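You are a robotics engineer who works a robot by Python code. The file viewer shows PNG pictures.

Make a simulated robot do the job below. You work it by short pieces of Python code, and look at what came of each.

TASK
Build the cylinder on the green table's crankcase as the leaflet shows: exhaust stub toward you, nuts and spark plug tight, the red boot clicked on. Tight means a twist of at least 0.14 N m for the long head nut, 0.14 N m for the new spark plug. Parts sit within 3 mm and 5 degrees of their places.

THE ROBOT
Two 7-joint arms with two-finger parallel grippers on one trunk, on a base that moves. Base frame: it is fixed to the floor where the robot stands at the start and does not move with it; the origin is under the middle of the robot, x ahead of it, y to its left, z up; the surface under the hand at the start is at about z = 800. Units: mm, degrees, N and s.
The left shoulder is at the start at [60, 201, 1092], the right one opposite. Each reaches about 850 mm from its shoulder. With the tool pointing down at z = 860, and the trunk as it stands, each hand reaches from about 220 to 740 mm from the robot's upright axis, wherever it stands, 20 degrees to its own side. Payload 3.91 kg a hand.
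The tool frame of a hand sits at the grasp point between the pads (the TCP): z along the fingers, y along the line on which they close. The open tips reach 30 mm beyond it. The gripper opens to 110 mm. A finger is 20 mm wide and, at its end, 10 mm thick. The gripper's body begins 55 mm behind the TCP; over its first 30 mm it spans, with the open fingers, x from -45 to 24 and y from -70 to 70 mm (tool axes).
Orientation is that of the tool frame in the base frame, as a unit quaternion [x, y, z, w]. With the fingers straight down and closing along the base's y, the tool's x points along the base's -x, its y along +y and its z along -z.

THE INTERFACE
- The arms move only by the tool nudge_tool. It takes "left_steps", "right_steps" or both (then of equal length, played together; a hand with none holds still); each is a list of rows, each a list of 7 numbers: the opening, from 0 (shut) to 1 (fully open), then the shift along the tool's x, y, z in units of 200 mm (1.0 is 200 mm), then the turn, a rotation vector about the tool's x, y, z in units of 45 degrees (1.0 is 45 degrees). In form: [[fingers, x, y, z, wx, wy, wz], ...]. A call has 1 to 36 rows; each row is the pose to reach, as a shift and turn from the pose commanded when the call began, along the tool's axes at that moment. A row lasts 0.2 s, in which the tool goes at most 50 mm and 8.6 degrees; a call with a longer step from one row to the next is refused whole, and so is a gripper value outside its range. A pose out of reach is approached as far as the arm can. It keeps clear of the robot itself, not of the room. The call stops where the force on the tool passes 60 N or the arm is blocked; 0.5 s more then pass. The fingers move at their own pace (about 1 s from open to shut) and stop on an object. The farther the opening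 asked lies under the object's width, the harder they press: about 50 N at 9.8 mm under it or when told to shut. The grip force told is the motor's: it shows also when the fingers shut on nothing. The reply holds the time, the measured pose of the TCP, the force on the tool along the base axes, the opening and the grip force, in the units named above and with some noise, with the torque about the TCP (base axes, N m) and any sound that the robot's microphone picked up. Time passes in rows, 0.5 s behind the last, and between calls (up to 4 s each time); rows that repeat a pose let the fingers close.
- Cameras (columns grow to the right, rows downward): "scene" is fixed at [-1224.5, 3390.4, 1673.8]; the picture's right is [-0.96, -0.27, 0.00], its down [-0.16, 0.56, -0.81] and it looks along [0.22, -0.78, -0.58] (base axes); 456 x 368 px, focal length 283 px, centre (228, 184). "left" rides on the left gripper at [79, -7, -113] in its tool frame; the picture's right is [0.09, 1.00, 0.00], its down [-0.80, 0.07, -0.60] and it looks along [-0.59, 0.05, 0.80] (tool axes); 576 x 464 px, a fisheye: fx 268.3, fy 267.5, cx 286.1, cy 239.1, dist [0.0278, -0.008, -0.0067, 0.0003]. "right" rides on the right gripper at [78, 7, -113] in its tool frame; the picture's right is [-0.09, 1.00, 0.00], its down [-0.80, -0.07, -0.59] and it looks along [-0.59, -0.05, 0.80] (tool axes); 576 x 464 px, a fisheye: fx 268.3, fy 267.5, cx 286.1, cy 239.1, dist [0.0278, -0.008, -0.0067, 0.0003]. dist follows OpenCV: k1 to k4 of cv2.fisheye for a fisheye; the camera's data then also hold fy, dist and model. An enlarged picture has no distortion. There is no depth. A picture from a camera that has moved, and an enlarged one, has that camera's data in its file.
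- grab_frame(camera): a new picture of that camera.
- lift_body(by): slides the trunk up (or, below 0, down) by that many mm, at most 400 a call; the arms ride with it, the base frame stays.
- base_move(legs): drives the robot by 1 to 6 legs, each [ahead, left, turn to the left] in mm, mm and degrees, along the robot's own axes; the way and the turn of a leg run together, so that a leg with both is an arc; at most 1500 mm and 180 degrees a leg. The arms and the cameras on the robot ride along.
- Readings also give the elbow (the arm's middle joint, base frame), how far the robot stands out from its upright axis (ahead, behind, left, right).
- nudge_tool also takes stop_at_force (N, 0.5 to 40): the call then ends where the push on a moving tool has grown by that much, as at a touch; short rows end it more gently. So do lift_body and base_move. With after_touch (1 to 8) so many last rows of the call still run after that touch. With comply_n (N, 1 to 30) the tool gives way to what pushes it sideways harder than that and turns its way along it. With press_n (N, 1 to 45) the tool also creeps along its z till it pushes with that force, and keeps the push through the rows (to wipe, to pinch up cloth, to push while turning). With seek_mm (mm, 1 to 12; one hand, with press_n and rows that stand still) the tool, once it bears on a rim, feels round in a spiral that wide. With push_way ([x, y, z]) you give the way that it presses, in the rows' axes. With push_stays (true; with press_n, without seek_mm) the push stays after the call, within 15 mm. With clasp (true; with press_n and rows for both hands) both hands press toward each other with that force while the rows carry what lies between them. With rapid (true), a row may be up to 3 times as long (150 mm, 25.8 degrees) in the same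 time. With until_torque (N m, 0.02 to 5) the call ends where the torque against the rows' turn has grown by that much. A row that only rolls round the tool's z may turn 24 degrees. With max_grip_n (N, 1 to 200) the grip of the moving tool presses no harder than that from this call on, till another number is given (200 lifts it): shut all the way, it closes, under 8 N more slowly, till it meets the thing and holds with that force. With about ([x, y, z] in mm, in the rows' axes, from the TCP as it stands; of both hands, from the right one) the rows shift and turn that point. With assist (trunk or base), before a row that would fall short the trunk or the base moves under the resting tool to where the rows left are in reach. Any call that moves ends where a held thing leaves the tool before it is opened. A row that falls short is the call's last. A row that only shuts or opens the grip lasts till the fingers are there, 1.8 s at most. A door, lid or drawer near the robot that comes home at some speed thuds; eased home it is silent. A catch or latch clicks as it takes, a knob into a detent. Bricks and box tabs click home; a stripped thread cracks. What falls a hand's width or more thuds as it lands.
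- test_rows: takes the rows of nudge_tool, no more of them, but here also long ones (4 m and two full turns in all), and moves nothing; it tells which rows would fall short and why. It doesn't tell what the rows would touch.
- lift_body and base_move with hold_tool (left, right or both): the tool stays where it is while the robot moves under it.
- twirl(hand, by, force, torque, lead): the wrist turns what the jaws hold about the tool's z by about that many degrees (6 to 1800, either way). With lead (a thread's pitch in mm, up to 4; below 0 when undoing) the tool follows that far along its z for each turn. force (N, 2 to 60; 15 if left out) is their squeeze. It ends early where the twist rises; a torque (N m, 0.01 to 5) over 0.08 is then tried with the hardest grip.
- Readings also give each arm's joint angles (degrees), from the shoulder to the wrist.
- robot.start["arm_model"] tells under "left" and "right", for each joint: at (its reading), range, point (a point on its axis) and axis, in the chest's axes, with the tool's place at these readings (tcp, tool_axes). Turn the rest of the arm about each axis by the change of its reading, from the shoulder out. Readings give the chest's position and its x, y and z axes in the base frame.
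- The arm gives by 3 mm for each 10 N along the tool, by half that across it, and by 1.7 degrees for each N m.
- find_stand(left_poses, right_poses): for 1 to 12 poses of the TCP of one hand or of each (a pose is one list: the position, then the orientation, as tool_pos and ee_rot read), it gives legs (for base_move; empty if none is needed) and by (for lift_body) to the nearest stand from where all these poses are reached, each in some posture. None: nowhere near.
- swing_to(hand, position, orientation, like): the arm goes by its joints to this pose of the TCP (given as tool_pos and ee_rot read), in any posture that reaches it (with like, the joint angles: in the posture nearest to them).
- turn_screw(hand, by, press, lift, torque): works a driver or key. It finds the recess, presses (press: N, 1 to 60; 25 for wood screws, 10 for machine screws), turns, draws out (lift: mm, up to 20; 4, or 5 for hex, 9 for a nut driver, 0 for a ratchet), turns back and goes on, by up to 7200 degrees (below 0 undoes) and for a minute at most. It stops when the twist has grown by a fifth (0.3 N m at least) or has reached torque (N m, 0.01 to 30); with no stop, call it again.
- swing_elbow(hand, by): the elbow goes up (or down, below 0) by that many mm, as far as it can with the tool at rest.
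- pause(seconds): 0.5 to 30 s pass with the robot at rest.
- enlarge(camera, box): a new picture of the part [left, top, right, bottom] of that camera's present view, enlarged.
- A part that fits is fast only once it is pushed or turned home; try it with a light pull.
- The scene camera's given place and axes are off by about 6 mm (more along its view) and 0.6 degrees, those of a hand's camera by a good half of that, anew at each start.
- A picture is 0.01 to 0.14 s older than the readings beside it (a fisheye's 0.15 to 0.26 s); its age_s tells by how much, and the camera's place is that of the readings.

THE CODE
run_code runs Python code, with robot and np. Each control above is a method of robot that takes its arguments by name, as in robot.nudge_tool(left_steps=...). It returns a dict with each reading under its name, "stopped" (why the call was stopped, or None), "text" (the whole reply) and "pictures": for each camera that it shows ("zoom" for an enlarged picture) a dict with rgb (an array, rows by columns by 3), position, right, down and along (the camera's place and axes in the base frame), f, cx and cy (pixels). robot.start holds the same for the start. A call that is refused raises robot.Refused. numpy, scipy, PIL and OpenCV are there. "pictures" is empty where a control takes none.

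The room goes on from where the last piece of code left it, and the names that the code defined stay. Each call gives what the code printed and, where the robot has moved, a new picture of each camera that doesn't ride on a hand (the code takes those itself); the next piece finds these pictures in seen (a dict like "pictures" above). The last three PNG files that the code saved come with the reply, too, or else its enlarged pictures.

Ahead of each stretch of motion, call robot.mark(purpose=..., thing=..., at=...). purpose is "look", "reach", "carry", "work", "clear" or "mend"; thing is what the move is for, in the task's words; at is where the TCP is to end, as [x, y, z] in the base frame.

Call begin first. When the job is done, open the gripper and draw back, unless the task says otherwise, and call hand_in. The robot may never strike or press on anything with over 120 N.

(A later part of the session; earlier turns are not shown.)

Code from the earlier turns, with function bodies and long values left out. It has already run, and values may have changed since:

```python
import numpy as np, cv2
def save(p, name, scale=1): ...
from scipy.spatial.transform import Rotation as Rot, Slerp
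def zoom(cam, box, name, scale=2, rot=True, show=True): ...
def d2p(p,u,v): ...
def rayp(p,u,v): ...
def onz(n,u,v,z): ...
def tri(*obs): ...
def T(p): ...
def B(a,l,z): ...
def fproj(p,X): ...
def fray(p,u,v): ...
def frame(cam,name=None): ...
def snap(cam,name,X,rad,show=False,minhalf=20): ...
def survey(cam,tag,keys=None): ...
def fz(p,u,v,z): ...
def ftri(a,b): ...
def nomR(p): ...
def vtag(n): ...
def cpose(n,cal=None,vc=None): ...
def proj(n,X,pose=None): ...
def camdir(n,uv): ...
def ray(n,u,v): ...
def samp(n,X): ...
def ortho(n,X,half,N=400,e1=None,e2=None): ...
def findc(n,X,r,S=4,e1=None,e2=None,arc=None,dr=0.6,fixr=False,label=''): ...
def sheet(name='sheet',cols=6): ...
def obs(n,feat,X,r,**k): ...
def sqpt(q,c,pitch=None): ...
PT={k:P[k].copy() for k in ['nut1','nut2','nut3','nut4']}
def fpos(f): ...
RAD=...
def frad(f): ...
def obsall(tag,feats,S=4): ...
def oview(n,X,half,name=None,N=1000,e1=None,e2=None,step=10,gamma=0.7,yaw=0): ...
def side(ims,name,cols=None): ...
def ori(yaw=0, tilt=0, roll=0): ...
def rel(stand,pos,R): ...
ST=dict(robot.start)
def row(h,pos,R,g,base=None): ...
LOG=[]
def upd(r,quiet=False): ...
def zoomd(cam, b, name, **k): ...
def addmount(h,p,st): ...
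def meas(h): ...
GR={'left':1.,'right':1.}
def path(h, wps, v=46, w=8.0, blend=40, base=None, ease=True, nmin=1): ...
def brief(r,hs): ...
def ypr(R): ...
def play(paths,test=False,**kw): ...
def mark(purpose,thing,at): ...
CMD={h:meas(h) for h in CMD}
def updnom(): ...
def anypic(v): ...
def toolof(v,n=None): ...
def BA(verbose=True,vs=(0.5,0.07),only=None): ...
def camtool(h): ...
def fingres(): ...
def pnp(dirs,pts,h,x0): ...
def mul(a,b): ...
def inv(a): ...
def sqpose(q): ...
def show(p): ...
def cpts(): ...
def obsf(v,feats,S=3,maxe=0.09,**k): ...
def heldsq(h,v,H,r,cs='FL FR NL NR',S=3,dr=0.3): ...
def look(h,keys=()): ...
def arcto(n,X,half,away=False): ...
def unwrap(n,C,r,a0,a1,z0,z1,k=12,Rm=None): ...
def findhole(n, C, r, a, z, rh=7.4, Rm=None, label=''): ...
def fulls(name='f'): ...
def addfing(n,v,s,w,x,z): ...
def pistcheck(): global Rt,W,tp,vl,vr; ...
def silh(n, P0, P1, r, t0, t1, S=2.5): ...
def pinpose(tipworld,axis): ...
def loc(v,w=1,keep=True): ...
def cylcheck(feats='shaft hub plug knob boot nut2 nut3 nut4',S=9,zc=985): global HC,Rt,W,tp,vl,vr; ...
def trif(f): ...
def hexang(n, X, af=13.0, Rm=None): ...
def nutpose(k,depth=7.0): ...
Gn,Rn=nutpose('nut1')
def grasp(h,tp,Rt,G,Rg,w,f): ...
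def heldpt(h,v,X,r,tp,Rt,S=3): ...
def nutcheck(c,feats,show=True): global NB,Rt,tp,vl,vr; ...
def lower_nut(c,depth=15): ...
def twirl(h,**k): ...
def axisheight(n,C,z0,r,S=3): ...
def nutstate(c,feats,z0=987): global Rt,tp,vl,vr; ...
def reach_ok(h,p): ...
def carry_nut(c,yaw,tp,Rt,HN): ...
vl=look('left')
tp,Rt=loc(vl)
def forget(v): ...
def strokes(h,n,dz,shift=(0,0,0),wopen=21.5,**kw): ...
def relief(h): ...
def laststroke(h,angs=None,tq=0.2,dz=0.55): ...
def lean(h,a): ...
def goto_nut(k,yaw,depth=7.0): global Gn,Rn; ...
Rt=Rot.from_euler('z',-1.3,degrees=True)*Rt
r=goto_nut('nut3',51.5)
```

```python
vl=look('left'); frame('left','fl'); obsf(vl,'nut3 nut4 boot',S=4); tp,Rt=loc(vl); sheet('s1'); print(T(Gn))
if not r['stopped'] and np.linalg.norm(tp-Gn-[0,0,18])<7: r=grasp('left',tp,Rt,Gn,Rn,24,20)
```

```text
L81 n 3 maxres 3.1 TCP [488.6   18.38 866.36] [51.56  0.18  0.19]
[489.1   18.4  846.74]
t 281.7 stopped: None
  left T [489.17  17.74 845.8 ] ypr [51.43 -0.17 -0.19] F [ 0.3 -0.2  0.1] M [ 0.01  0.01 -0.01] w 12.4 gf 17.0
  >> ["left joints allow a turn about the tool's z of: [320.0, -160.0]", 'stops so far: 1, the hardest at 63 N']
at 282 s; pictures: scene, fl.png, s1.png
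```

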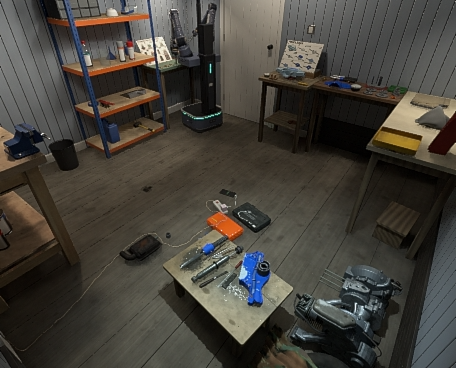

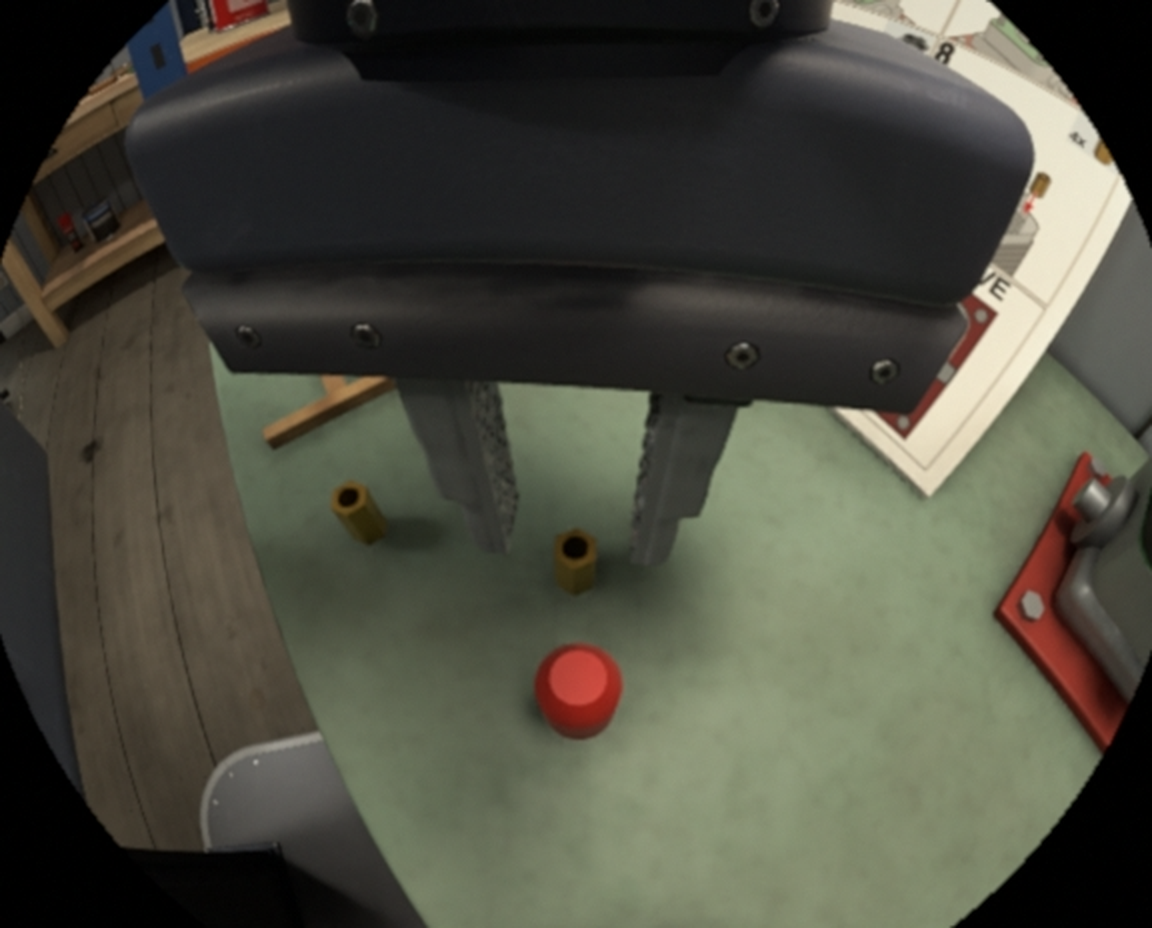

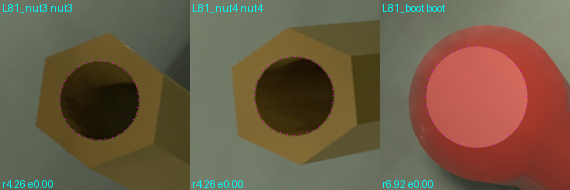

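```python
vl=look('left'); obsf(vl,'nut4 boot',S=4); tp,Rt=loc(vl)
HN=heldpt('left',vl,PT['nut3'],4.28,tp,Rt); sheet('s1')
if abs(HN[0])<1.3 and abs(HN[1])<.3: r=carry_nut('FL',78,tp,Rt,HN); print(r['left_joint angles'])
```

```text
L82 n 2 maxres 1.2 TCP [489.39  18.22 844.77] [51.48 -0.12 -0.22]
in hand [-0.65  0.04 20.43] r 4.33 e 0.00 at [489.79  18.67 824.34]
18 every row is in reach
t 285.8 stopped: None
  left T [ 719.92 -132.13 1027.1 ] ypr [77.95 -0.3   0.16] F [-0.22  0.02  0.  ] M [-0.04 -0.01 -0.02] w 12.3 gf 16.6
  >> ["left joints allow a turn about the tool's z of: [300.0, -80.0]", 'stops so far: 1, the hardest at 63 N']
[-35.7, 61.8, -36.9, 52.4, 13.3, 77.4, 101.7]
at 286 s; pictures: scene, L82_held.png, s1.png
```

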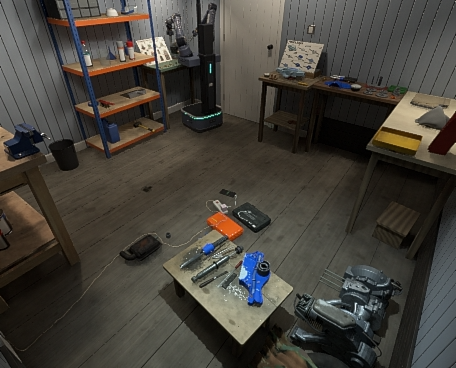

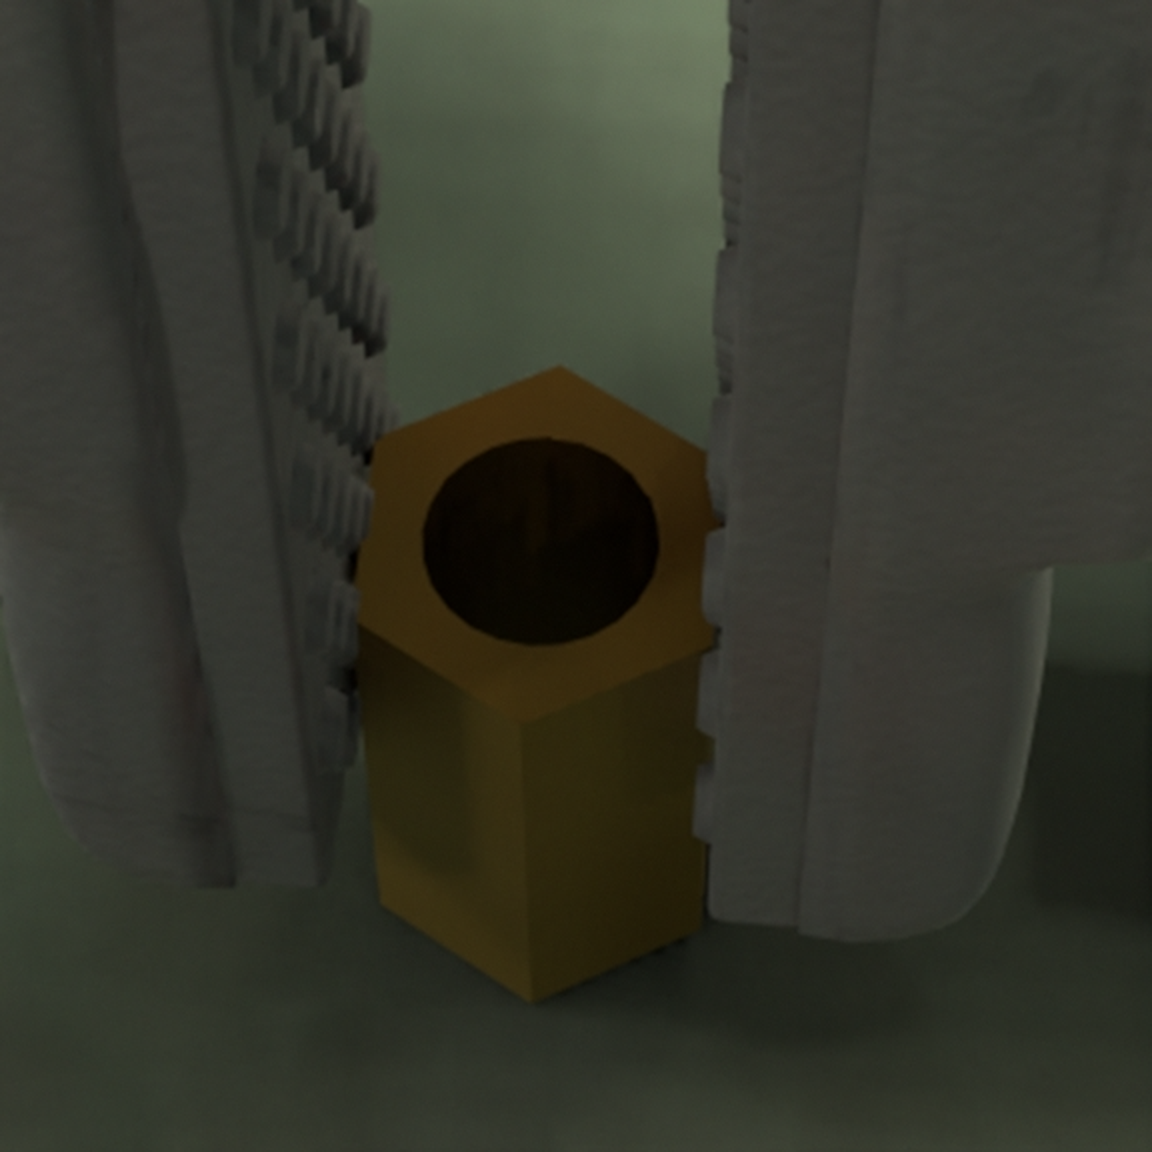

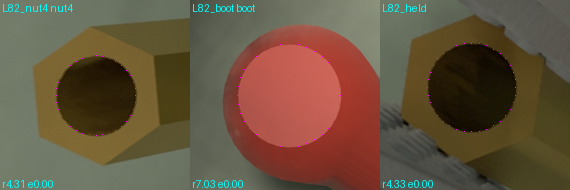

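```python
PT['nFR']=fpos('stud.FR')*[1,1,0]+[0,0,986.3]; RAD['nFR']=4.3; RAD['boss2']=7.3
nutcheck('FL','stud.NR nFR nNL boss2 hub knob boot')
```

```text
out of view hub
L83 n 6 maxres 2.3 TCP [ 720.1  -129.95 1028.05] [77.9  -0.25  0.1 ]
in hand [-0.66  0.07 20.43] 4.327217213186364
nut bottom - stud [0.11 1.07 6.83]
at 286 s; pictures: f.png, s1.png, o1.png
```

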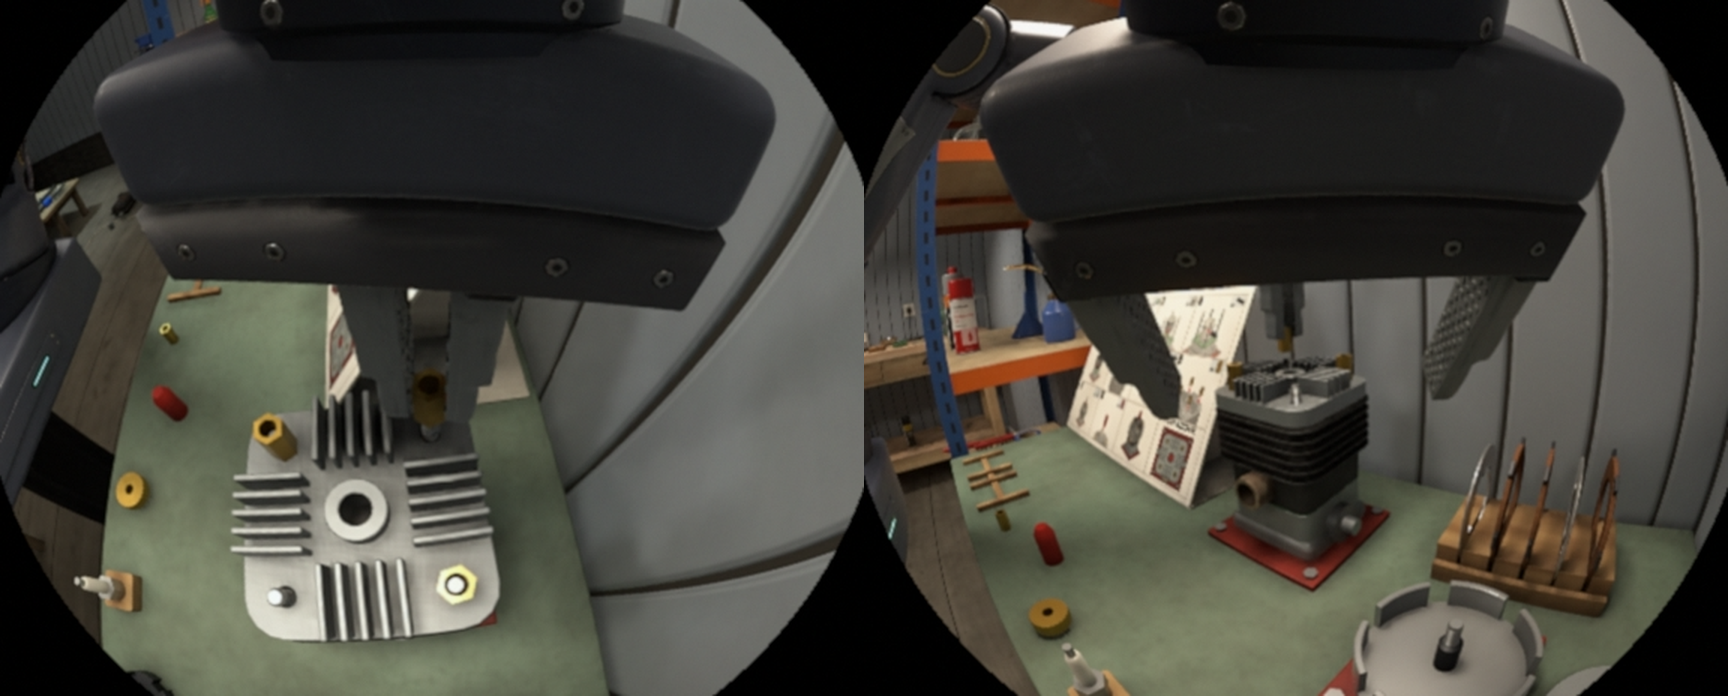

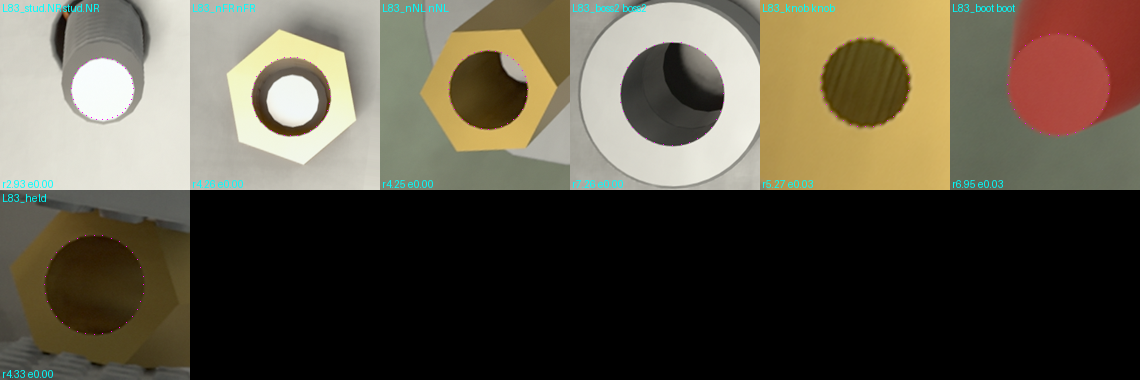

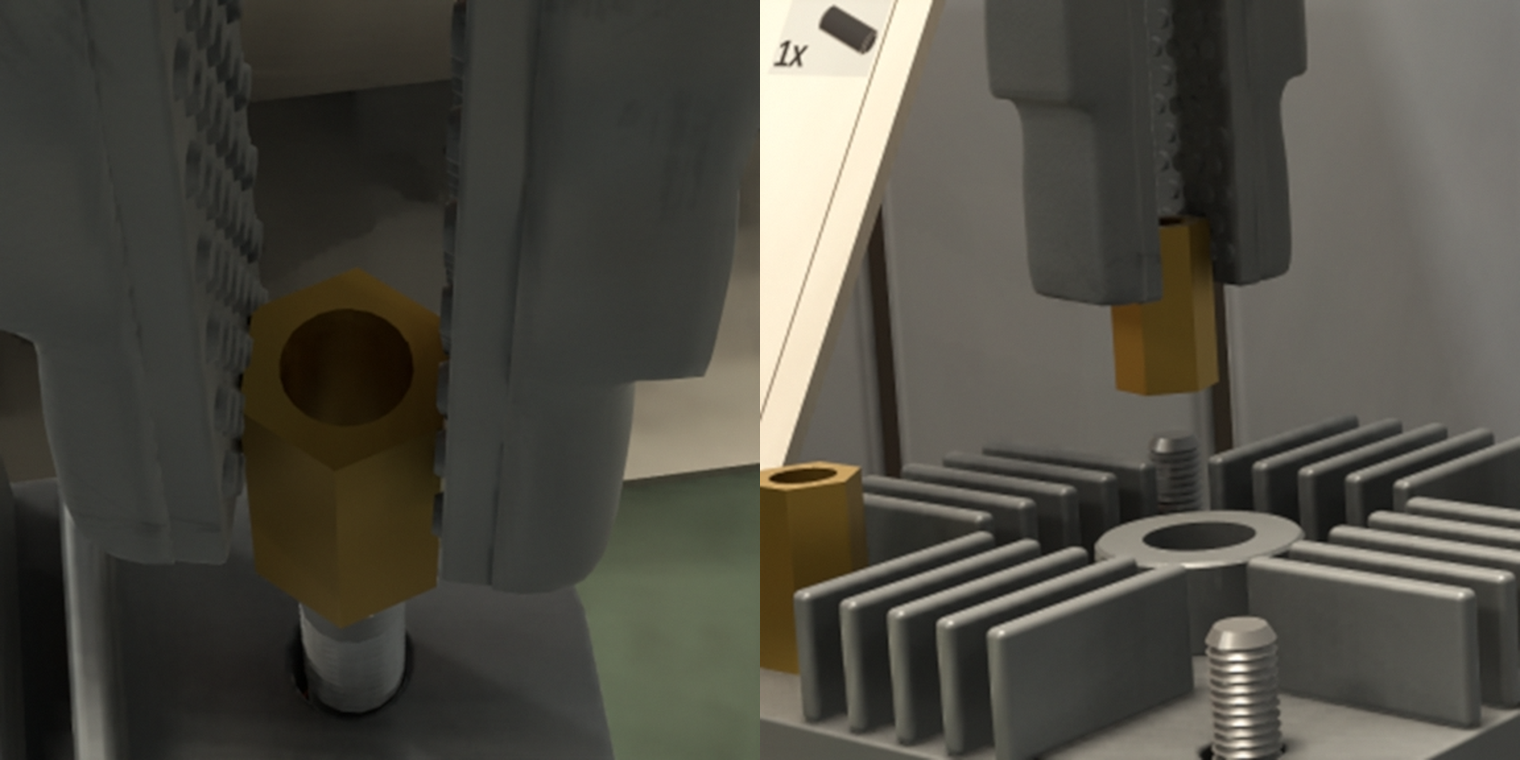

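```python
r=lower_nut('FL')
```

```text
t 288.4 stopped: stopped in row 10 (left hand): the force on the tool changed by as much as was asked; the commanded pose now lies on the row's line, as far along as the tool got
  left T [ 719.51 -130.58 1011.4 ] ypr [77.95 -0.25  0.26] F [-0.65  1.35 -0.1 ] M [ 0.04  0.06 -0.01] w 12.3 gf 16.4
  >> ["left joints allow a turn about the tool's z of: [300.0, -80.0]", 'stops so far: 1, the hardest at 63 N', "stopped in row 10 (left hand): the force on the tool changed by as much as was asked; the commanded pose now lies on the row's line, as far along as the tool got"]
at 288 s; pictures: scene
```

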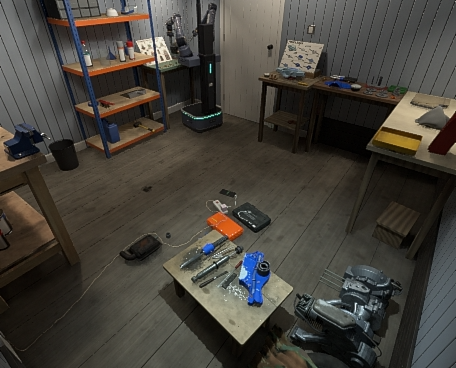

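```python
nutcheck('FL','stud.NR nFR nNL boss2 knob boot',show=False); print('axis - stud',T(tp+Rt.apply([0,0,26])-fpos('stud.FL')))
```

```text
L85 n 6 maxres 1.1 TCP [ 720.   -130.84 1011.17] [77.91 -0.22  0.23]
in hand [-0.64  0.05 20.43] 4.310741941921219
nut bottom - stud [ -0.07   0.21 -10.05]
axis - stud [-0.06 -0.38  8.38]
at 288 s; pictures: s1.png, o1.png
```

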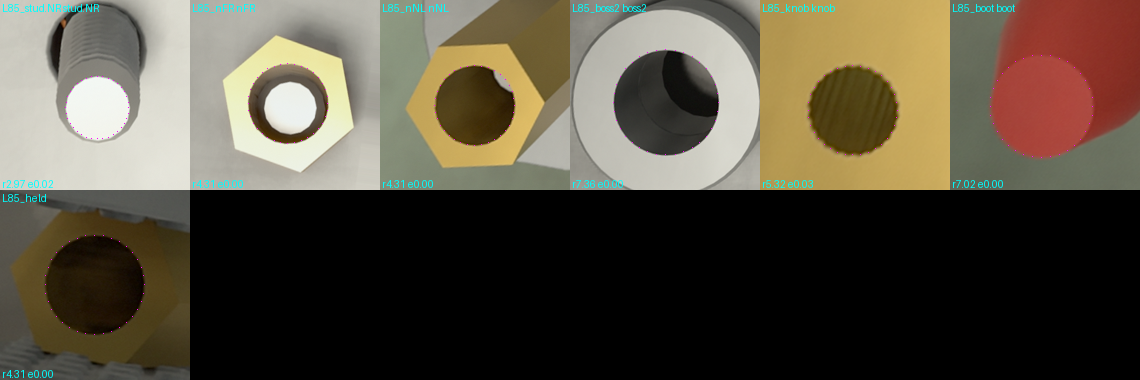

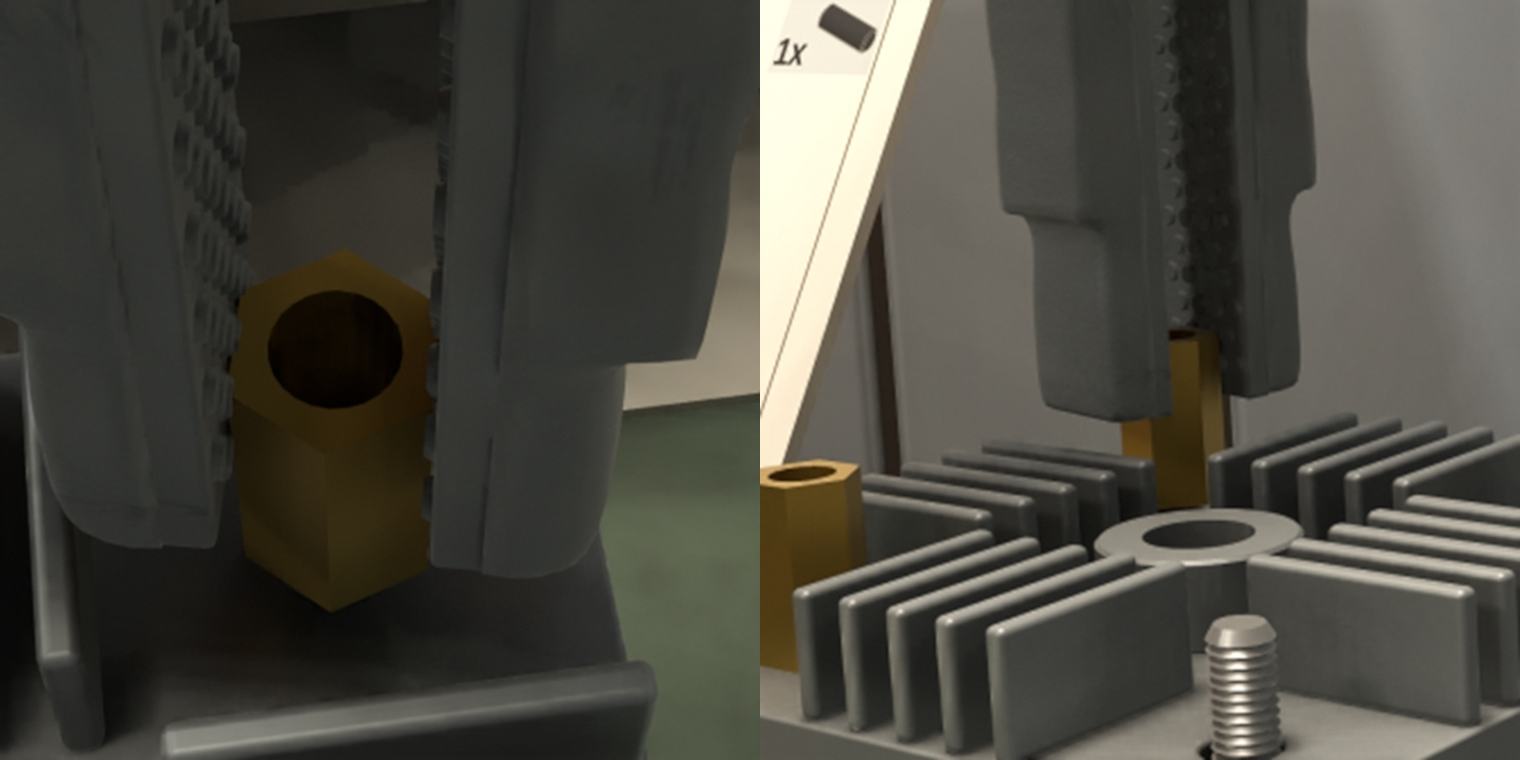

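```python
mark('work','long head nut',tp-[0,0,1.2])
for i in range(3):
    r=strokes('left',2,0.1,relief('left') if i else B(0,0.3,0),max_grip_n=18)
    if r['stopped'] or np.linalg.norm(r['left_force'])>12 or abs(r['left_grip_width']-12.5)>.8: break
```

```text
t 298.9 stopped: None
  left T [ 719.32 -131.19 1011.2 ] ypr [78.05 -0.    0.  ] F [-1.02  0.66  0.9 ] M [-0.03 -0.03  0.01] w 12.4 gf 15.0
  >> ["left joints allow a turn about the tool's z of: [300.0, -80.0]", 'stops so far: 1, the hardest at 63 N']
t 309.5 stopped: None
  left T [ 720.16 -131.93 1009.5 ] ypr [77.95 -0.15  0.21] F [-2.95  0.64  0.5 ] M [-0.02 -0.03  0.01] w 12.4 gf 15.9
  >> ["left joints allow a turn about the tool's z of: [300.0, -80.0]", 'stops so far: 1, the hardest at 63 N']
t 320.1 stopped: None
  left T [ 720.07 -131.43 1009.5 ] ypr [78.21 -0.21 -0.15] F [ 1.47  0.38 -0.4 ] M [-0.03 -0.06  0.  ] w 12.4 gf 15.1
  >> ["left joints allow a turn about the tool's z of: [300.0, -80.0]", 'stops so far: 1, the hardest at 63 N']
at 320 s; pictures: scene
```

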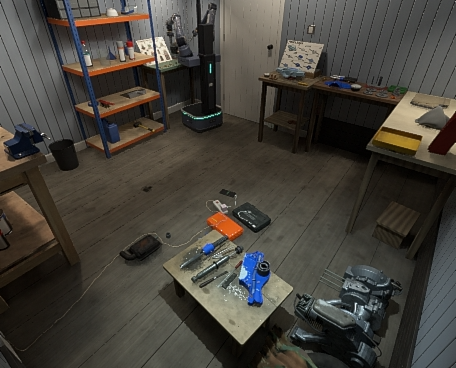

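```python
nutstate('FL','stud.NR nFR nNL boss2 knob boot',987.5); forget(vl)
```

```text
L87 n 6 maxres 1.7 TCP [ 719.8  -130.81 1010.1 ] [78.22 -0.26 -0.16]
nut top 987.59 (seated 986.2) off 0.03 r 4.30 e 0.00; tips z 980.70 tip axis - stud [-0.09 -0.4 ] hex (np.float64(48.0), np.float64(13.1)) fingers 48.2175516244111
at 320 s; pictures: s1.png, o1.png
```

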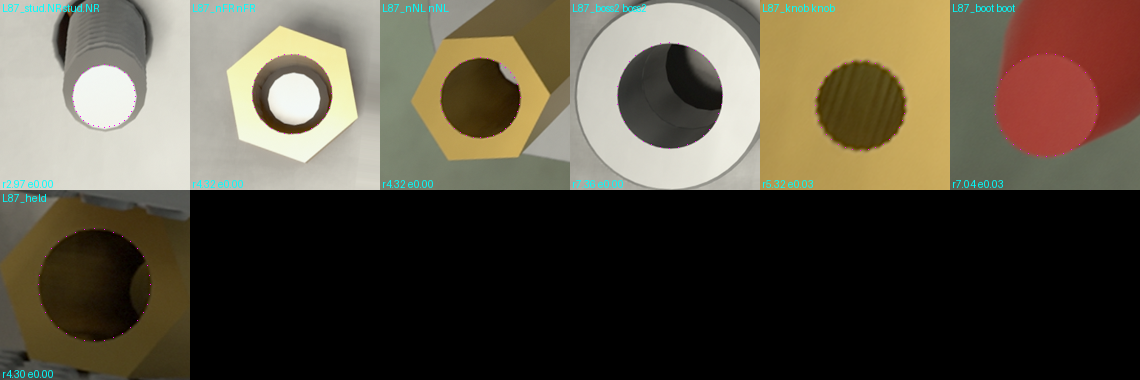

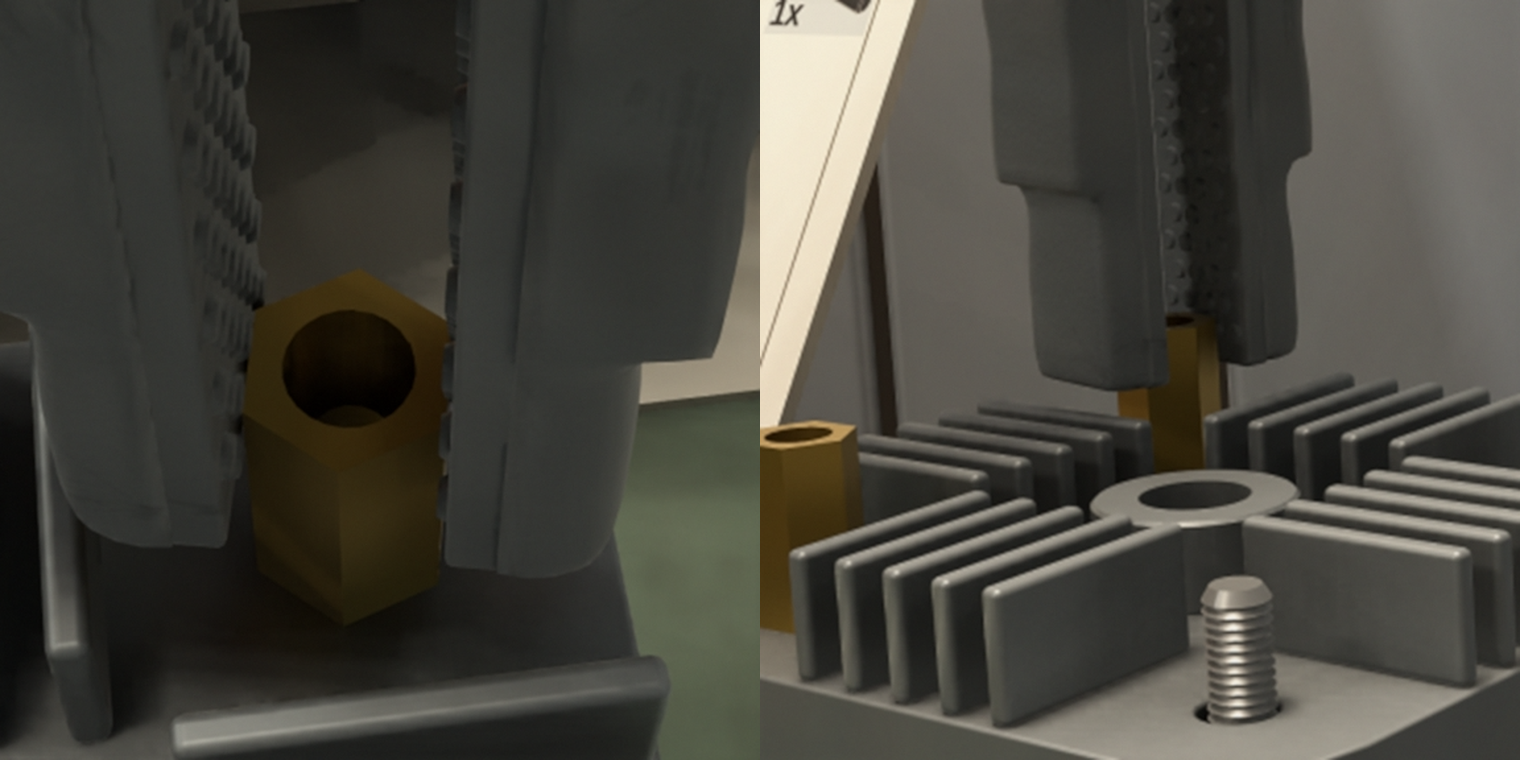

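```python
r=strokes('left',1,0.1,B(0,0.2,0),max_grip_n=18)
if not r['stopped'] and abs(r['left_grip_width']-12.5)<.8:
    r=laststroke('left',dz=0.45)
    if r['stopped'] and 'torque' in r['stopped']: r=lean('left',1.5)
```

```text
t 325.6 stopped: None
  left T [ 719.92 -132.13 1009.8 ] ypr [78.21 -0.16 -0.05] F [ 1.08 -1.07  0.8 ] M [-0.03 -0.02 -0.06] w 12.4 gf 14.5
  >> ["left joints allow a turn about the tool's z of: [300.0, -80.0]", 'stops so far: 1, the hardest at 63 N']
t 333.2 stopped: stopped in row 26 (left hand): the torque grew by the amount asked; the commanded pose is now the measured one
  left T [ 719.91 -129.98 1010.  ] ypr [-115.44   -0.21    0.08] F [-0.67  1.67  0.6 ] M [ 0.04 -0.04 -0.06] w 12.0 gf 48.1
  >> ["left joints allow a turn about the tool's z of: [110.0, -270.0]", 'stops so far: 1, the hardest at 63 N', 'stopped in row 26 (left hand): the torque grew by the amount asked; the commanded pose is now the measured one']
turned 193.64509579824423
t 333.8 stopped: None
  left T [ 719.91 -129.98 1010.  ] ypr [-116.78   -0.07    0.15] F [-1.47  1.78  0.1 ] M [-0.04 -0.01  0.22] w 12.0 gf 48.7
  >> ["left joints allow a turn about the tool's z of: [100.0, -270.0]", 'stops so far: 1, the hardest at 63 N']
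at 334 s; pictures: scene
```

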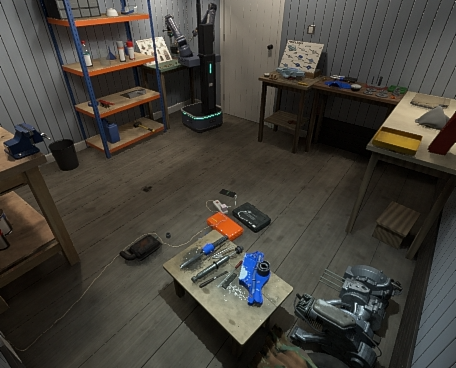

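```python
nutstate('FL','stud.NR nNL boss2 boot nut4 knob',986.3); forget(vl)
```

```text
dropped stud.NR 3.01 0.35
dropped boss2 7.09 0.32
dropped nut4 4.06 0.06
L89 n 3 maxres 7.4 TCP [ 720.01 -130.13 1009.33] [-116.19   -0.06    0.08]
nut top 986.79 (seated 986.2) off 0.19 r 4.27 e 0.00; tips z 979.93 tip axis - stud [0.11 0.42] hex (np.float64(35.5), np.float64(12.9)) fingers 33.81382399532251
at 334 s; pictures: s1.png, o1.png
```

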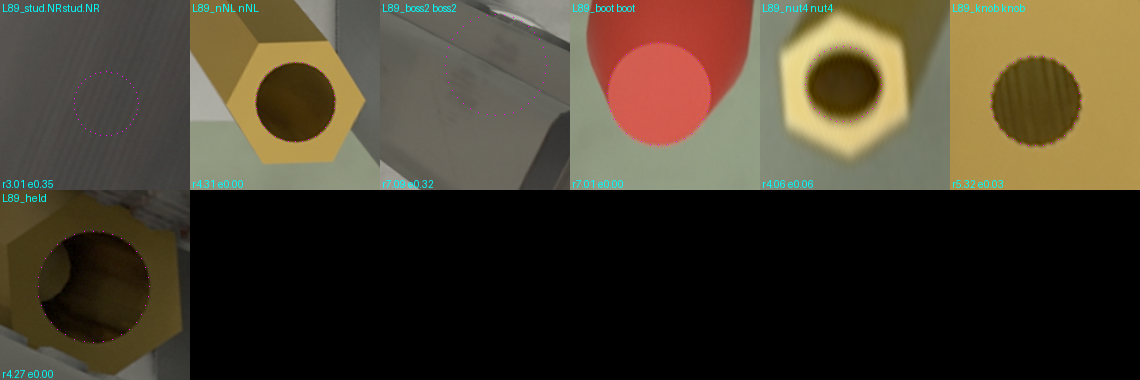

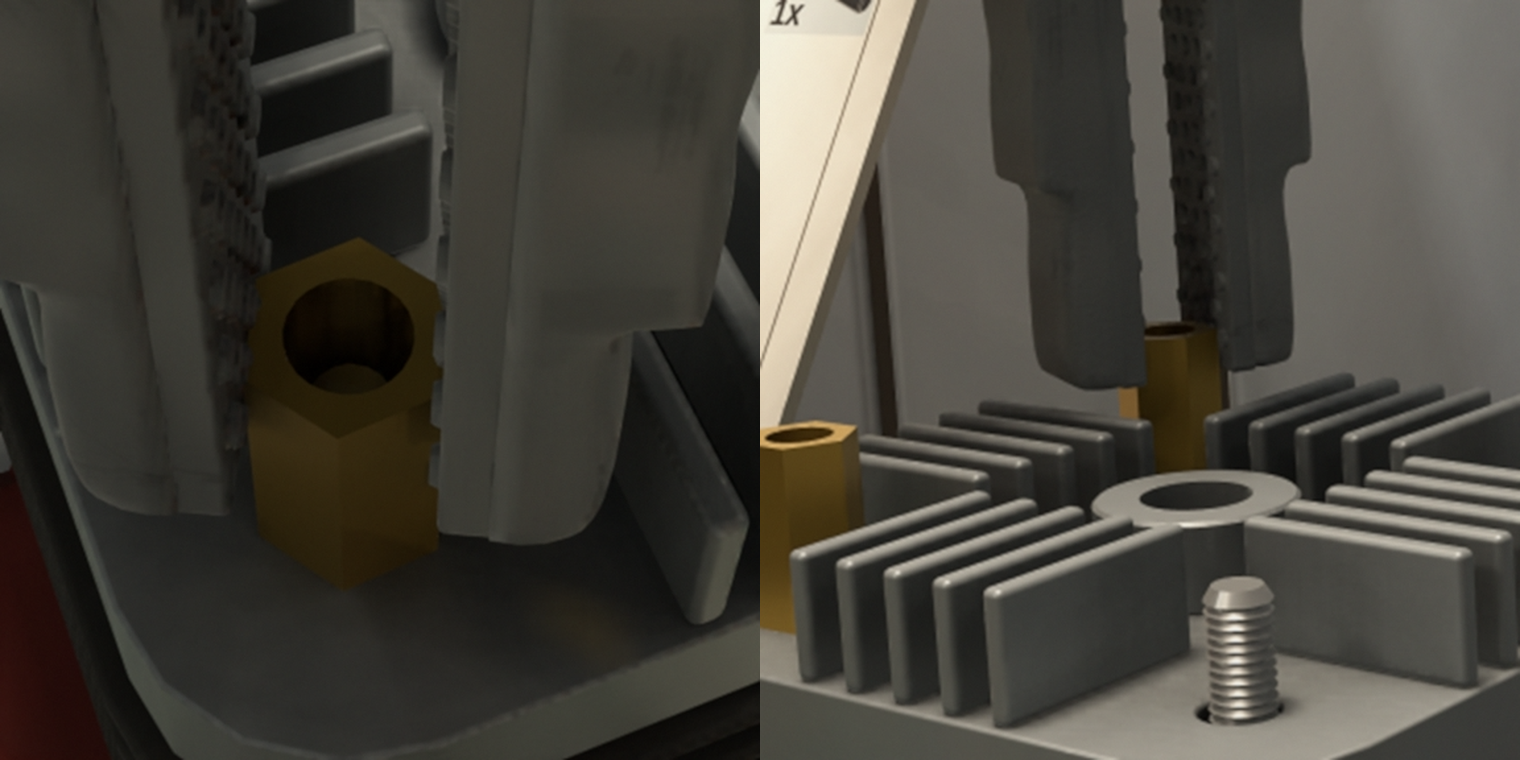

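```python
import inspect
for h in ('left','right'):
    p,R=meas(h); print(h,T(p),ypr(R),GR[h])
print({k:v for k,v in ST.items() if k not in('pictures','text','arm_model')})
```

```text
left [ 719.91 -129.98 1010.  ] [-116.78   -0.07    0.15] 0.0
right [ 525.12 -317.61 1038.7 ] [42.95 43.96  0.12] 0.9090909090909091
{'stopped': None, 'time_s': 333.8, 'left_tool_pos': [618.8, -390.2, 1010.0], 'left_ee_rot': [0.936, 0.352, 0.001, 0.001], 'left_force': [-0.7, 2.2, 0.1], 'left_moment': [-0.04, 0.01, 0.22], 'left_grip_width': 12.0, 'left_finger_force': 48.7, 'left_joint angles': [-19.0, 58.2, 3.3, 54.3, -22.4, 76.0, -75.9], 'left_elbow': [477.5, -117.3, 1294.9], 'right_tool_pos': [367.9, -491.2, 1038.7], 'right_ee_rot': [-0.169, 0.912, 0.069, 0.368], 'right_force': [0.3, 0.3, 0.3], 'right_moment': [0.0, 0.0, 0.03], 'right_grip_width': 101.1, 'right_finger_force': 0.0, 'right_joint angles': [5.3, 13.7, -8.4, 116.5, 41.7, 37.7, -104.3], 'right_elbow': [34.9, -419.0, 1399.9], 'trunk travel left (down, up)': [-536.0, 54.0], 'robot x, y, heading': [107.0, -74.8, -34.5], 'stands out': [662.0, 287.0, 291.0, 386.0], 'chest position': [107.0, -75.4, 1091.1], 'chest axes': [[0.8219, -0.5697, -0.0021], [0.5697, 0.8219, 0.0005], [0.0015, -0.0017, 1.0]], "left joints allow a turn about the tool's z of": [100.0, -270.0], "right joints allow a turn about the tool's z of": [290.0, -70.0], 'stops so far': '1, the hardest at 63 N', 'stopped in row 6 (right hand)': "the force on the tool changed by as much as was asked; the commanded pose now lies on the row's line, as far along as the tool got", 'left_mean force': [-0.6, 0.53, -0.61], 'right_mean force': [0.0, 0.16, 0.04], 'stopped in row 5 (right hand)': "the force on the tool changed by as much as was asked; the commanded pose now lies on the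 row's line, as far along as the tool got", 'the right tool went since the first touch': [1.4, 0.9, -38.0], 'stopped in row 2 (right hand)': 'it sank and bears again, or is held from two sides; the commanded pose is now the measured one', 'stopped in row 35 (right hand)': "the force on the tool changed by as much as was asked; the commanded pose now lies on the row's line, as far along as the tool got", 'stopped in row 7 (left hand)': "the force on the tool changed by as much as was asked; the commanded pose now lies on the row's line, as far along as the tool got", 'stopped in row 10 (left hand)': "the force on the tool changed by as much as was asked; the commanded pose now lies on the row's line, as far along as the tool got", 'fingers rolled': 726.0, 'strokes': 7, 'stopped in row 9 (left hand)': "the force on the tool changed by as much as was asked; the commanded pose now lies on the row's line, as far along as the tool got", 'stopped in row 19 (left hand)': 'the torque grew by the amount asked; the commanded pose is now the measured one', 'stopped in row 26 (left hand)': 'the torque grew by the amount asked; the commanded pose is now the measured one'}
at 334 s; pictures: none, as the robot has not moved
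```

```python
r=goto_nut('nut4',5.5)
```

```text
28 every row is in reach
t 339.9 stopped: None
  left T [434.91  82.1  865.3 ] ypr [ 4.98 -0.23 -0.03] F [-0.32 -0.02  0.2 ] M [-0.04  0.01 -0.04] w 33.4 gf 0.0
  >> ["left joints allow a turn about the tool's z of: [270.0, -220.0]", 'stops so far: 1, the hardest at 63 N']
at 340 s; pictures: scene
```

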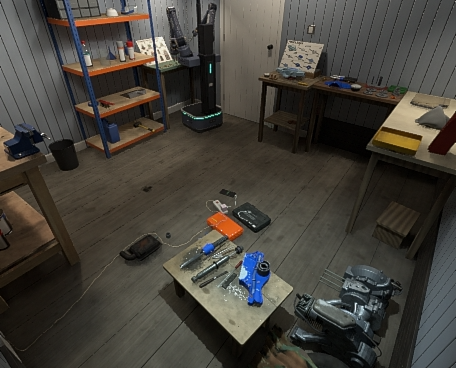

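```python
vl=look('left'); obsf(vl,'nut4 boot knob',S=4); tp,Rt=loc(vl); vr=look('right'); fulls(); sheet('s1'); print(T(Gn))
```

```text
L91 n 3 maxres 2.4 TCP [434.74  80.99 866.59] [ 4.95 -0.01 -0.09]
[431.72  77.71 846.79]
at 340 s; pictures: f.png, s1.png
```

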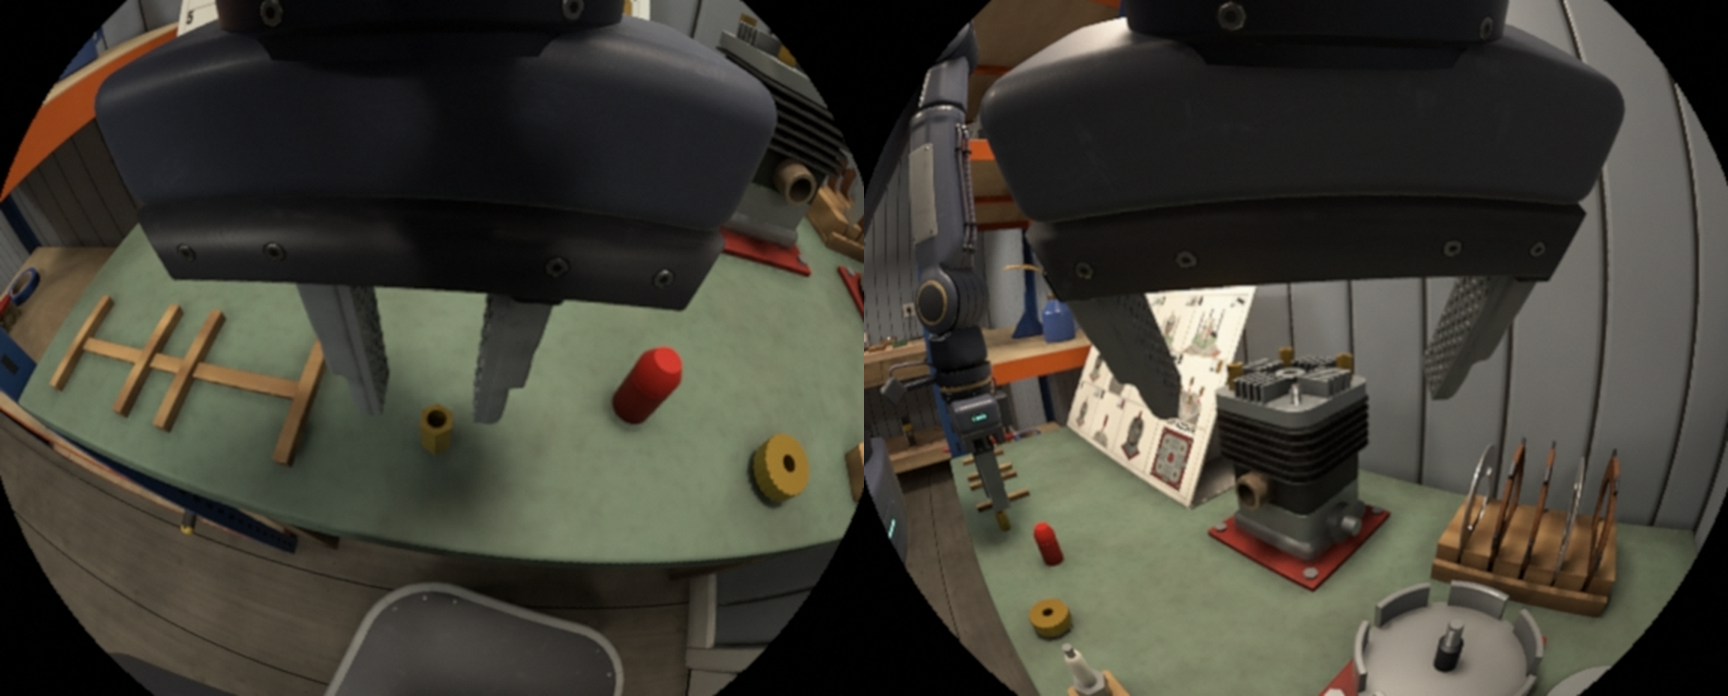

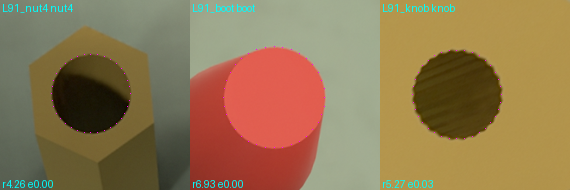

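```python
for l in LOG:
    if 'left_tool_pos' in l and l['left_tool_pos'][2]<880 and l['time_s']>130: print(l['time_s'],T(l['left_tool_pos']),ypr(Rot.from_quat(l['left_ee_rot'])),l['left_grip_width'],l.get('left_joint angles'))
print([T(PT['nut%d'%i]) for i in (1,2,3,4)])
```

```text
138.1 [557.59  41.93 864.2 ] [ 6.37 -0.18  0.44] 34.7 [-9.1, 41.6, -5.6, 115.5, -34.9, 29.7, 55.5]
140.9 [559.63  39.84 845.8 ] [ 6.6   0.03 -0.23] 12.4 [-8.8, 44.6, -6.8, 115.0, -35.7, 26.3, 56.2]
219.1 [516.19 -14.7  864.7 ] [-39.08   0.1    0.06] 33.3 [-25.4, 44.9, -11.8, 118.7, -26.7, 25.0, 15.2]
221.6 [515.66 -15.78 846.  ] [-39.18  -0.06   0.1 ] 12.5 [-25.2, 48.0, -12.5, 118.3, -27.1, 22.3, 15.7]
279.3 [487.43  17.79 863.7 ] [51.55  0.14  0.08] 34.0 [-38.0, 45.0, -29.8, 126.6, 3.7, 17.8, 75.7]
281.7 [489.17  17.74 845.8 ] [51.43 -0.17 -0.19] 12.4 [-35.0, 48.4, -27.6, 126.2, 4.4, 14.0, 74.8]
339.9 [434.91  82.1  865.3 ] [ 4.98 -0.23 -0.03] 33.4 [-30.4, 37.4, -28.9, 141.1, -21.3, 7.8, 45.2]
[array([558.85,  41.34, 824.34]), array([515.4 , -16.33, 824.32]), array([489.1 ,  18.4 , 824.34]), array([431.72,  77.71, 824.39])]
at 340 s; pictures: none, as the robot has not moved
```

```python
am=robot.start['arm_model']['left']
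try: print([j['range'] for j in am['joints']])
except Exception as e: print(am)
c0=CMD['left']; print(T(c0[0]),ypr(c0[1]))
print(LOG[-1]['text'])
play({'left':path('left',[(Gn,Rn,24)],v=7)},test=True)
CMD['left']=(tp,Rt); play({'left':path('left',[(Gn,Rn,24)],v=7)},test=True); CMD['left']=c0
```

```text
{'at': [-34.05, 17.98, 1.95, 98.43, -17.23, 76.31, 41.94], 'range': [[-129.0, 129.0], [-84.0, 118.0], [-147.0, 147.0], [2.0, 152.0], [-164.0, 164.0], [-115.0, 115.0], [-172.0, 172.0]], 'point': [[58.9, 146.6, -151.0], [58.7, 201.9, 0.2], [84.5, 218.6, 96.8], [144.8, 257.4, 322.3], [216.9, 192.6, 298.8], [370.4, 54.8, 248.9], [370.5, 54.7, 178.9]], 'axis': [[-0.0011, 0.3433, 0.9392], [0.5602, 0.7782, -0.2838], [-0.2547, -0.1642, -0.953], [0.5867, 0.7572, -0.2872], [-0.7231, 0.6495, 0.2352], [0.6684, 0.7438, 0.0006], [-0.0015, 0.0005, 1.0]], 'slides': [False, False, False, False, False, False, False], 'tcp': [370.7, 54.6, 43.9], 'tool_axes': [[-1.0, -0.0001, -0.0015], [-0.0001, 1.0, -0.0005], [0.0015, -0.0005, -1.0]]}
[431.72  77.71 864.79] [ 5.5 -0.   0. ]
time_s: 339.9
left_tool_pos: [434.0, -86.8, 865.3]
left_ee_rot: [0.148, 0.989, 0.0, -0.002]
left_force: [-0.3, 0.1, 0.2]
left_moment: [-0.03, 0.02, -0.04]
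left_grip_width: 33.4
left_finger_force: 0.0
left_joint angles: [-30.4, 37.4, -28.9, 141.1, -21.3, 7.8, 45.2]
left_elbow: [413.2, -46.9, 1379.3]
right_tool_pos: [367.9, -491.1, 1038.7]
right_ee_rot: [-0.169, 0.912, 0.069, 0.368]
right_force: [-0.6, -0.1, -0.3]
right_moment: [0.02, 0.0, -0.01]
right_grip_width: 101.1
right_finger_force: 0.0
right_joint angles: [5.3, 13.9, -8.4, 116.4, 41.7, 37.7, -104.2]
right_elbow: [39.4, -415.3, 1396.6]
left joints allow a turn about the tool's z of: [270.0, -220.0]
trunk travel left (down, up): [-536.0, 54.0]
robot x, y, heading: [107.0, -74.8, -34.5]
stands out: [519.0, 287.0, 296.0, 386.0]
chest position: [107.3, -74.5, 1091.8]
chest axes: [[0.8218, -0.5697, -0.0015], [0.5697, 0.8218, 0.0004], [0.001, -0.0012, 1.0]]
stops so far: 1, the hardest at 63 N
5 rows: every row is in reach
5 rows: every row is in reach
at 340 s; pictures: scene
```

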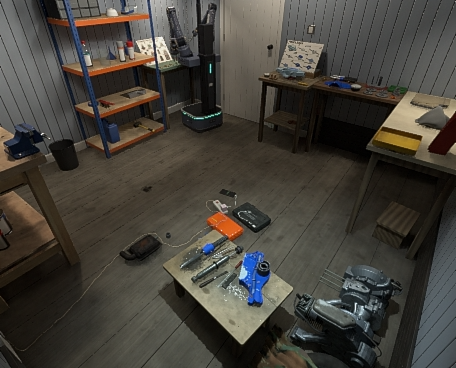

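```python
r=grasp('left',tp,Rt,Gn,Rn,24,20)
```

```text
t 343.2 stopped: None
  left T [432.27  78.77 845.8 ] ypr [ 5.45 -0.24  0.08] F [-0.26 -0.43  5.1 ] M [-0.04 -0.01 -0.02] w 12.5 gf 17.8
  >> ["left joints allow a turn about the tool's z of: [280.0, -230.0]", 'stops so far: 1, the hardest at 63 N']
at 343 s; pictures: scene
```

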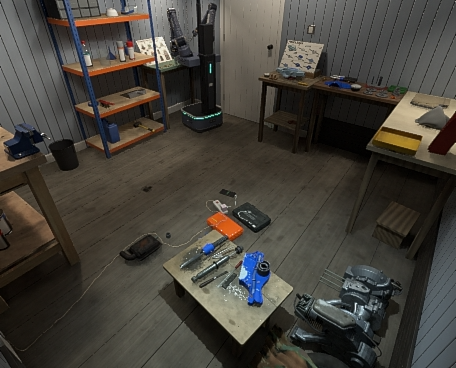

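```python
vl=look('left'); obsf(vl,'boot knob',S=4); tp,Rt=loc(vl); HN=heldpt('left',vl,PT['nut4'],4.28,tp,Rt); sheet('s1')
```

```text
L93 n 2 maxres 1.5 TCP [431.56  77.77 845.31] [ 5.47 -0.13 -0.01]
in hand [-0.03  0.02 20.93] r 4.29 e 0.00 at [431.54  77.79 824.39]
at 343 s; pictures: L93_held.png, s1.png
```

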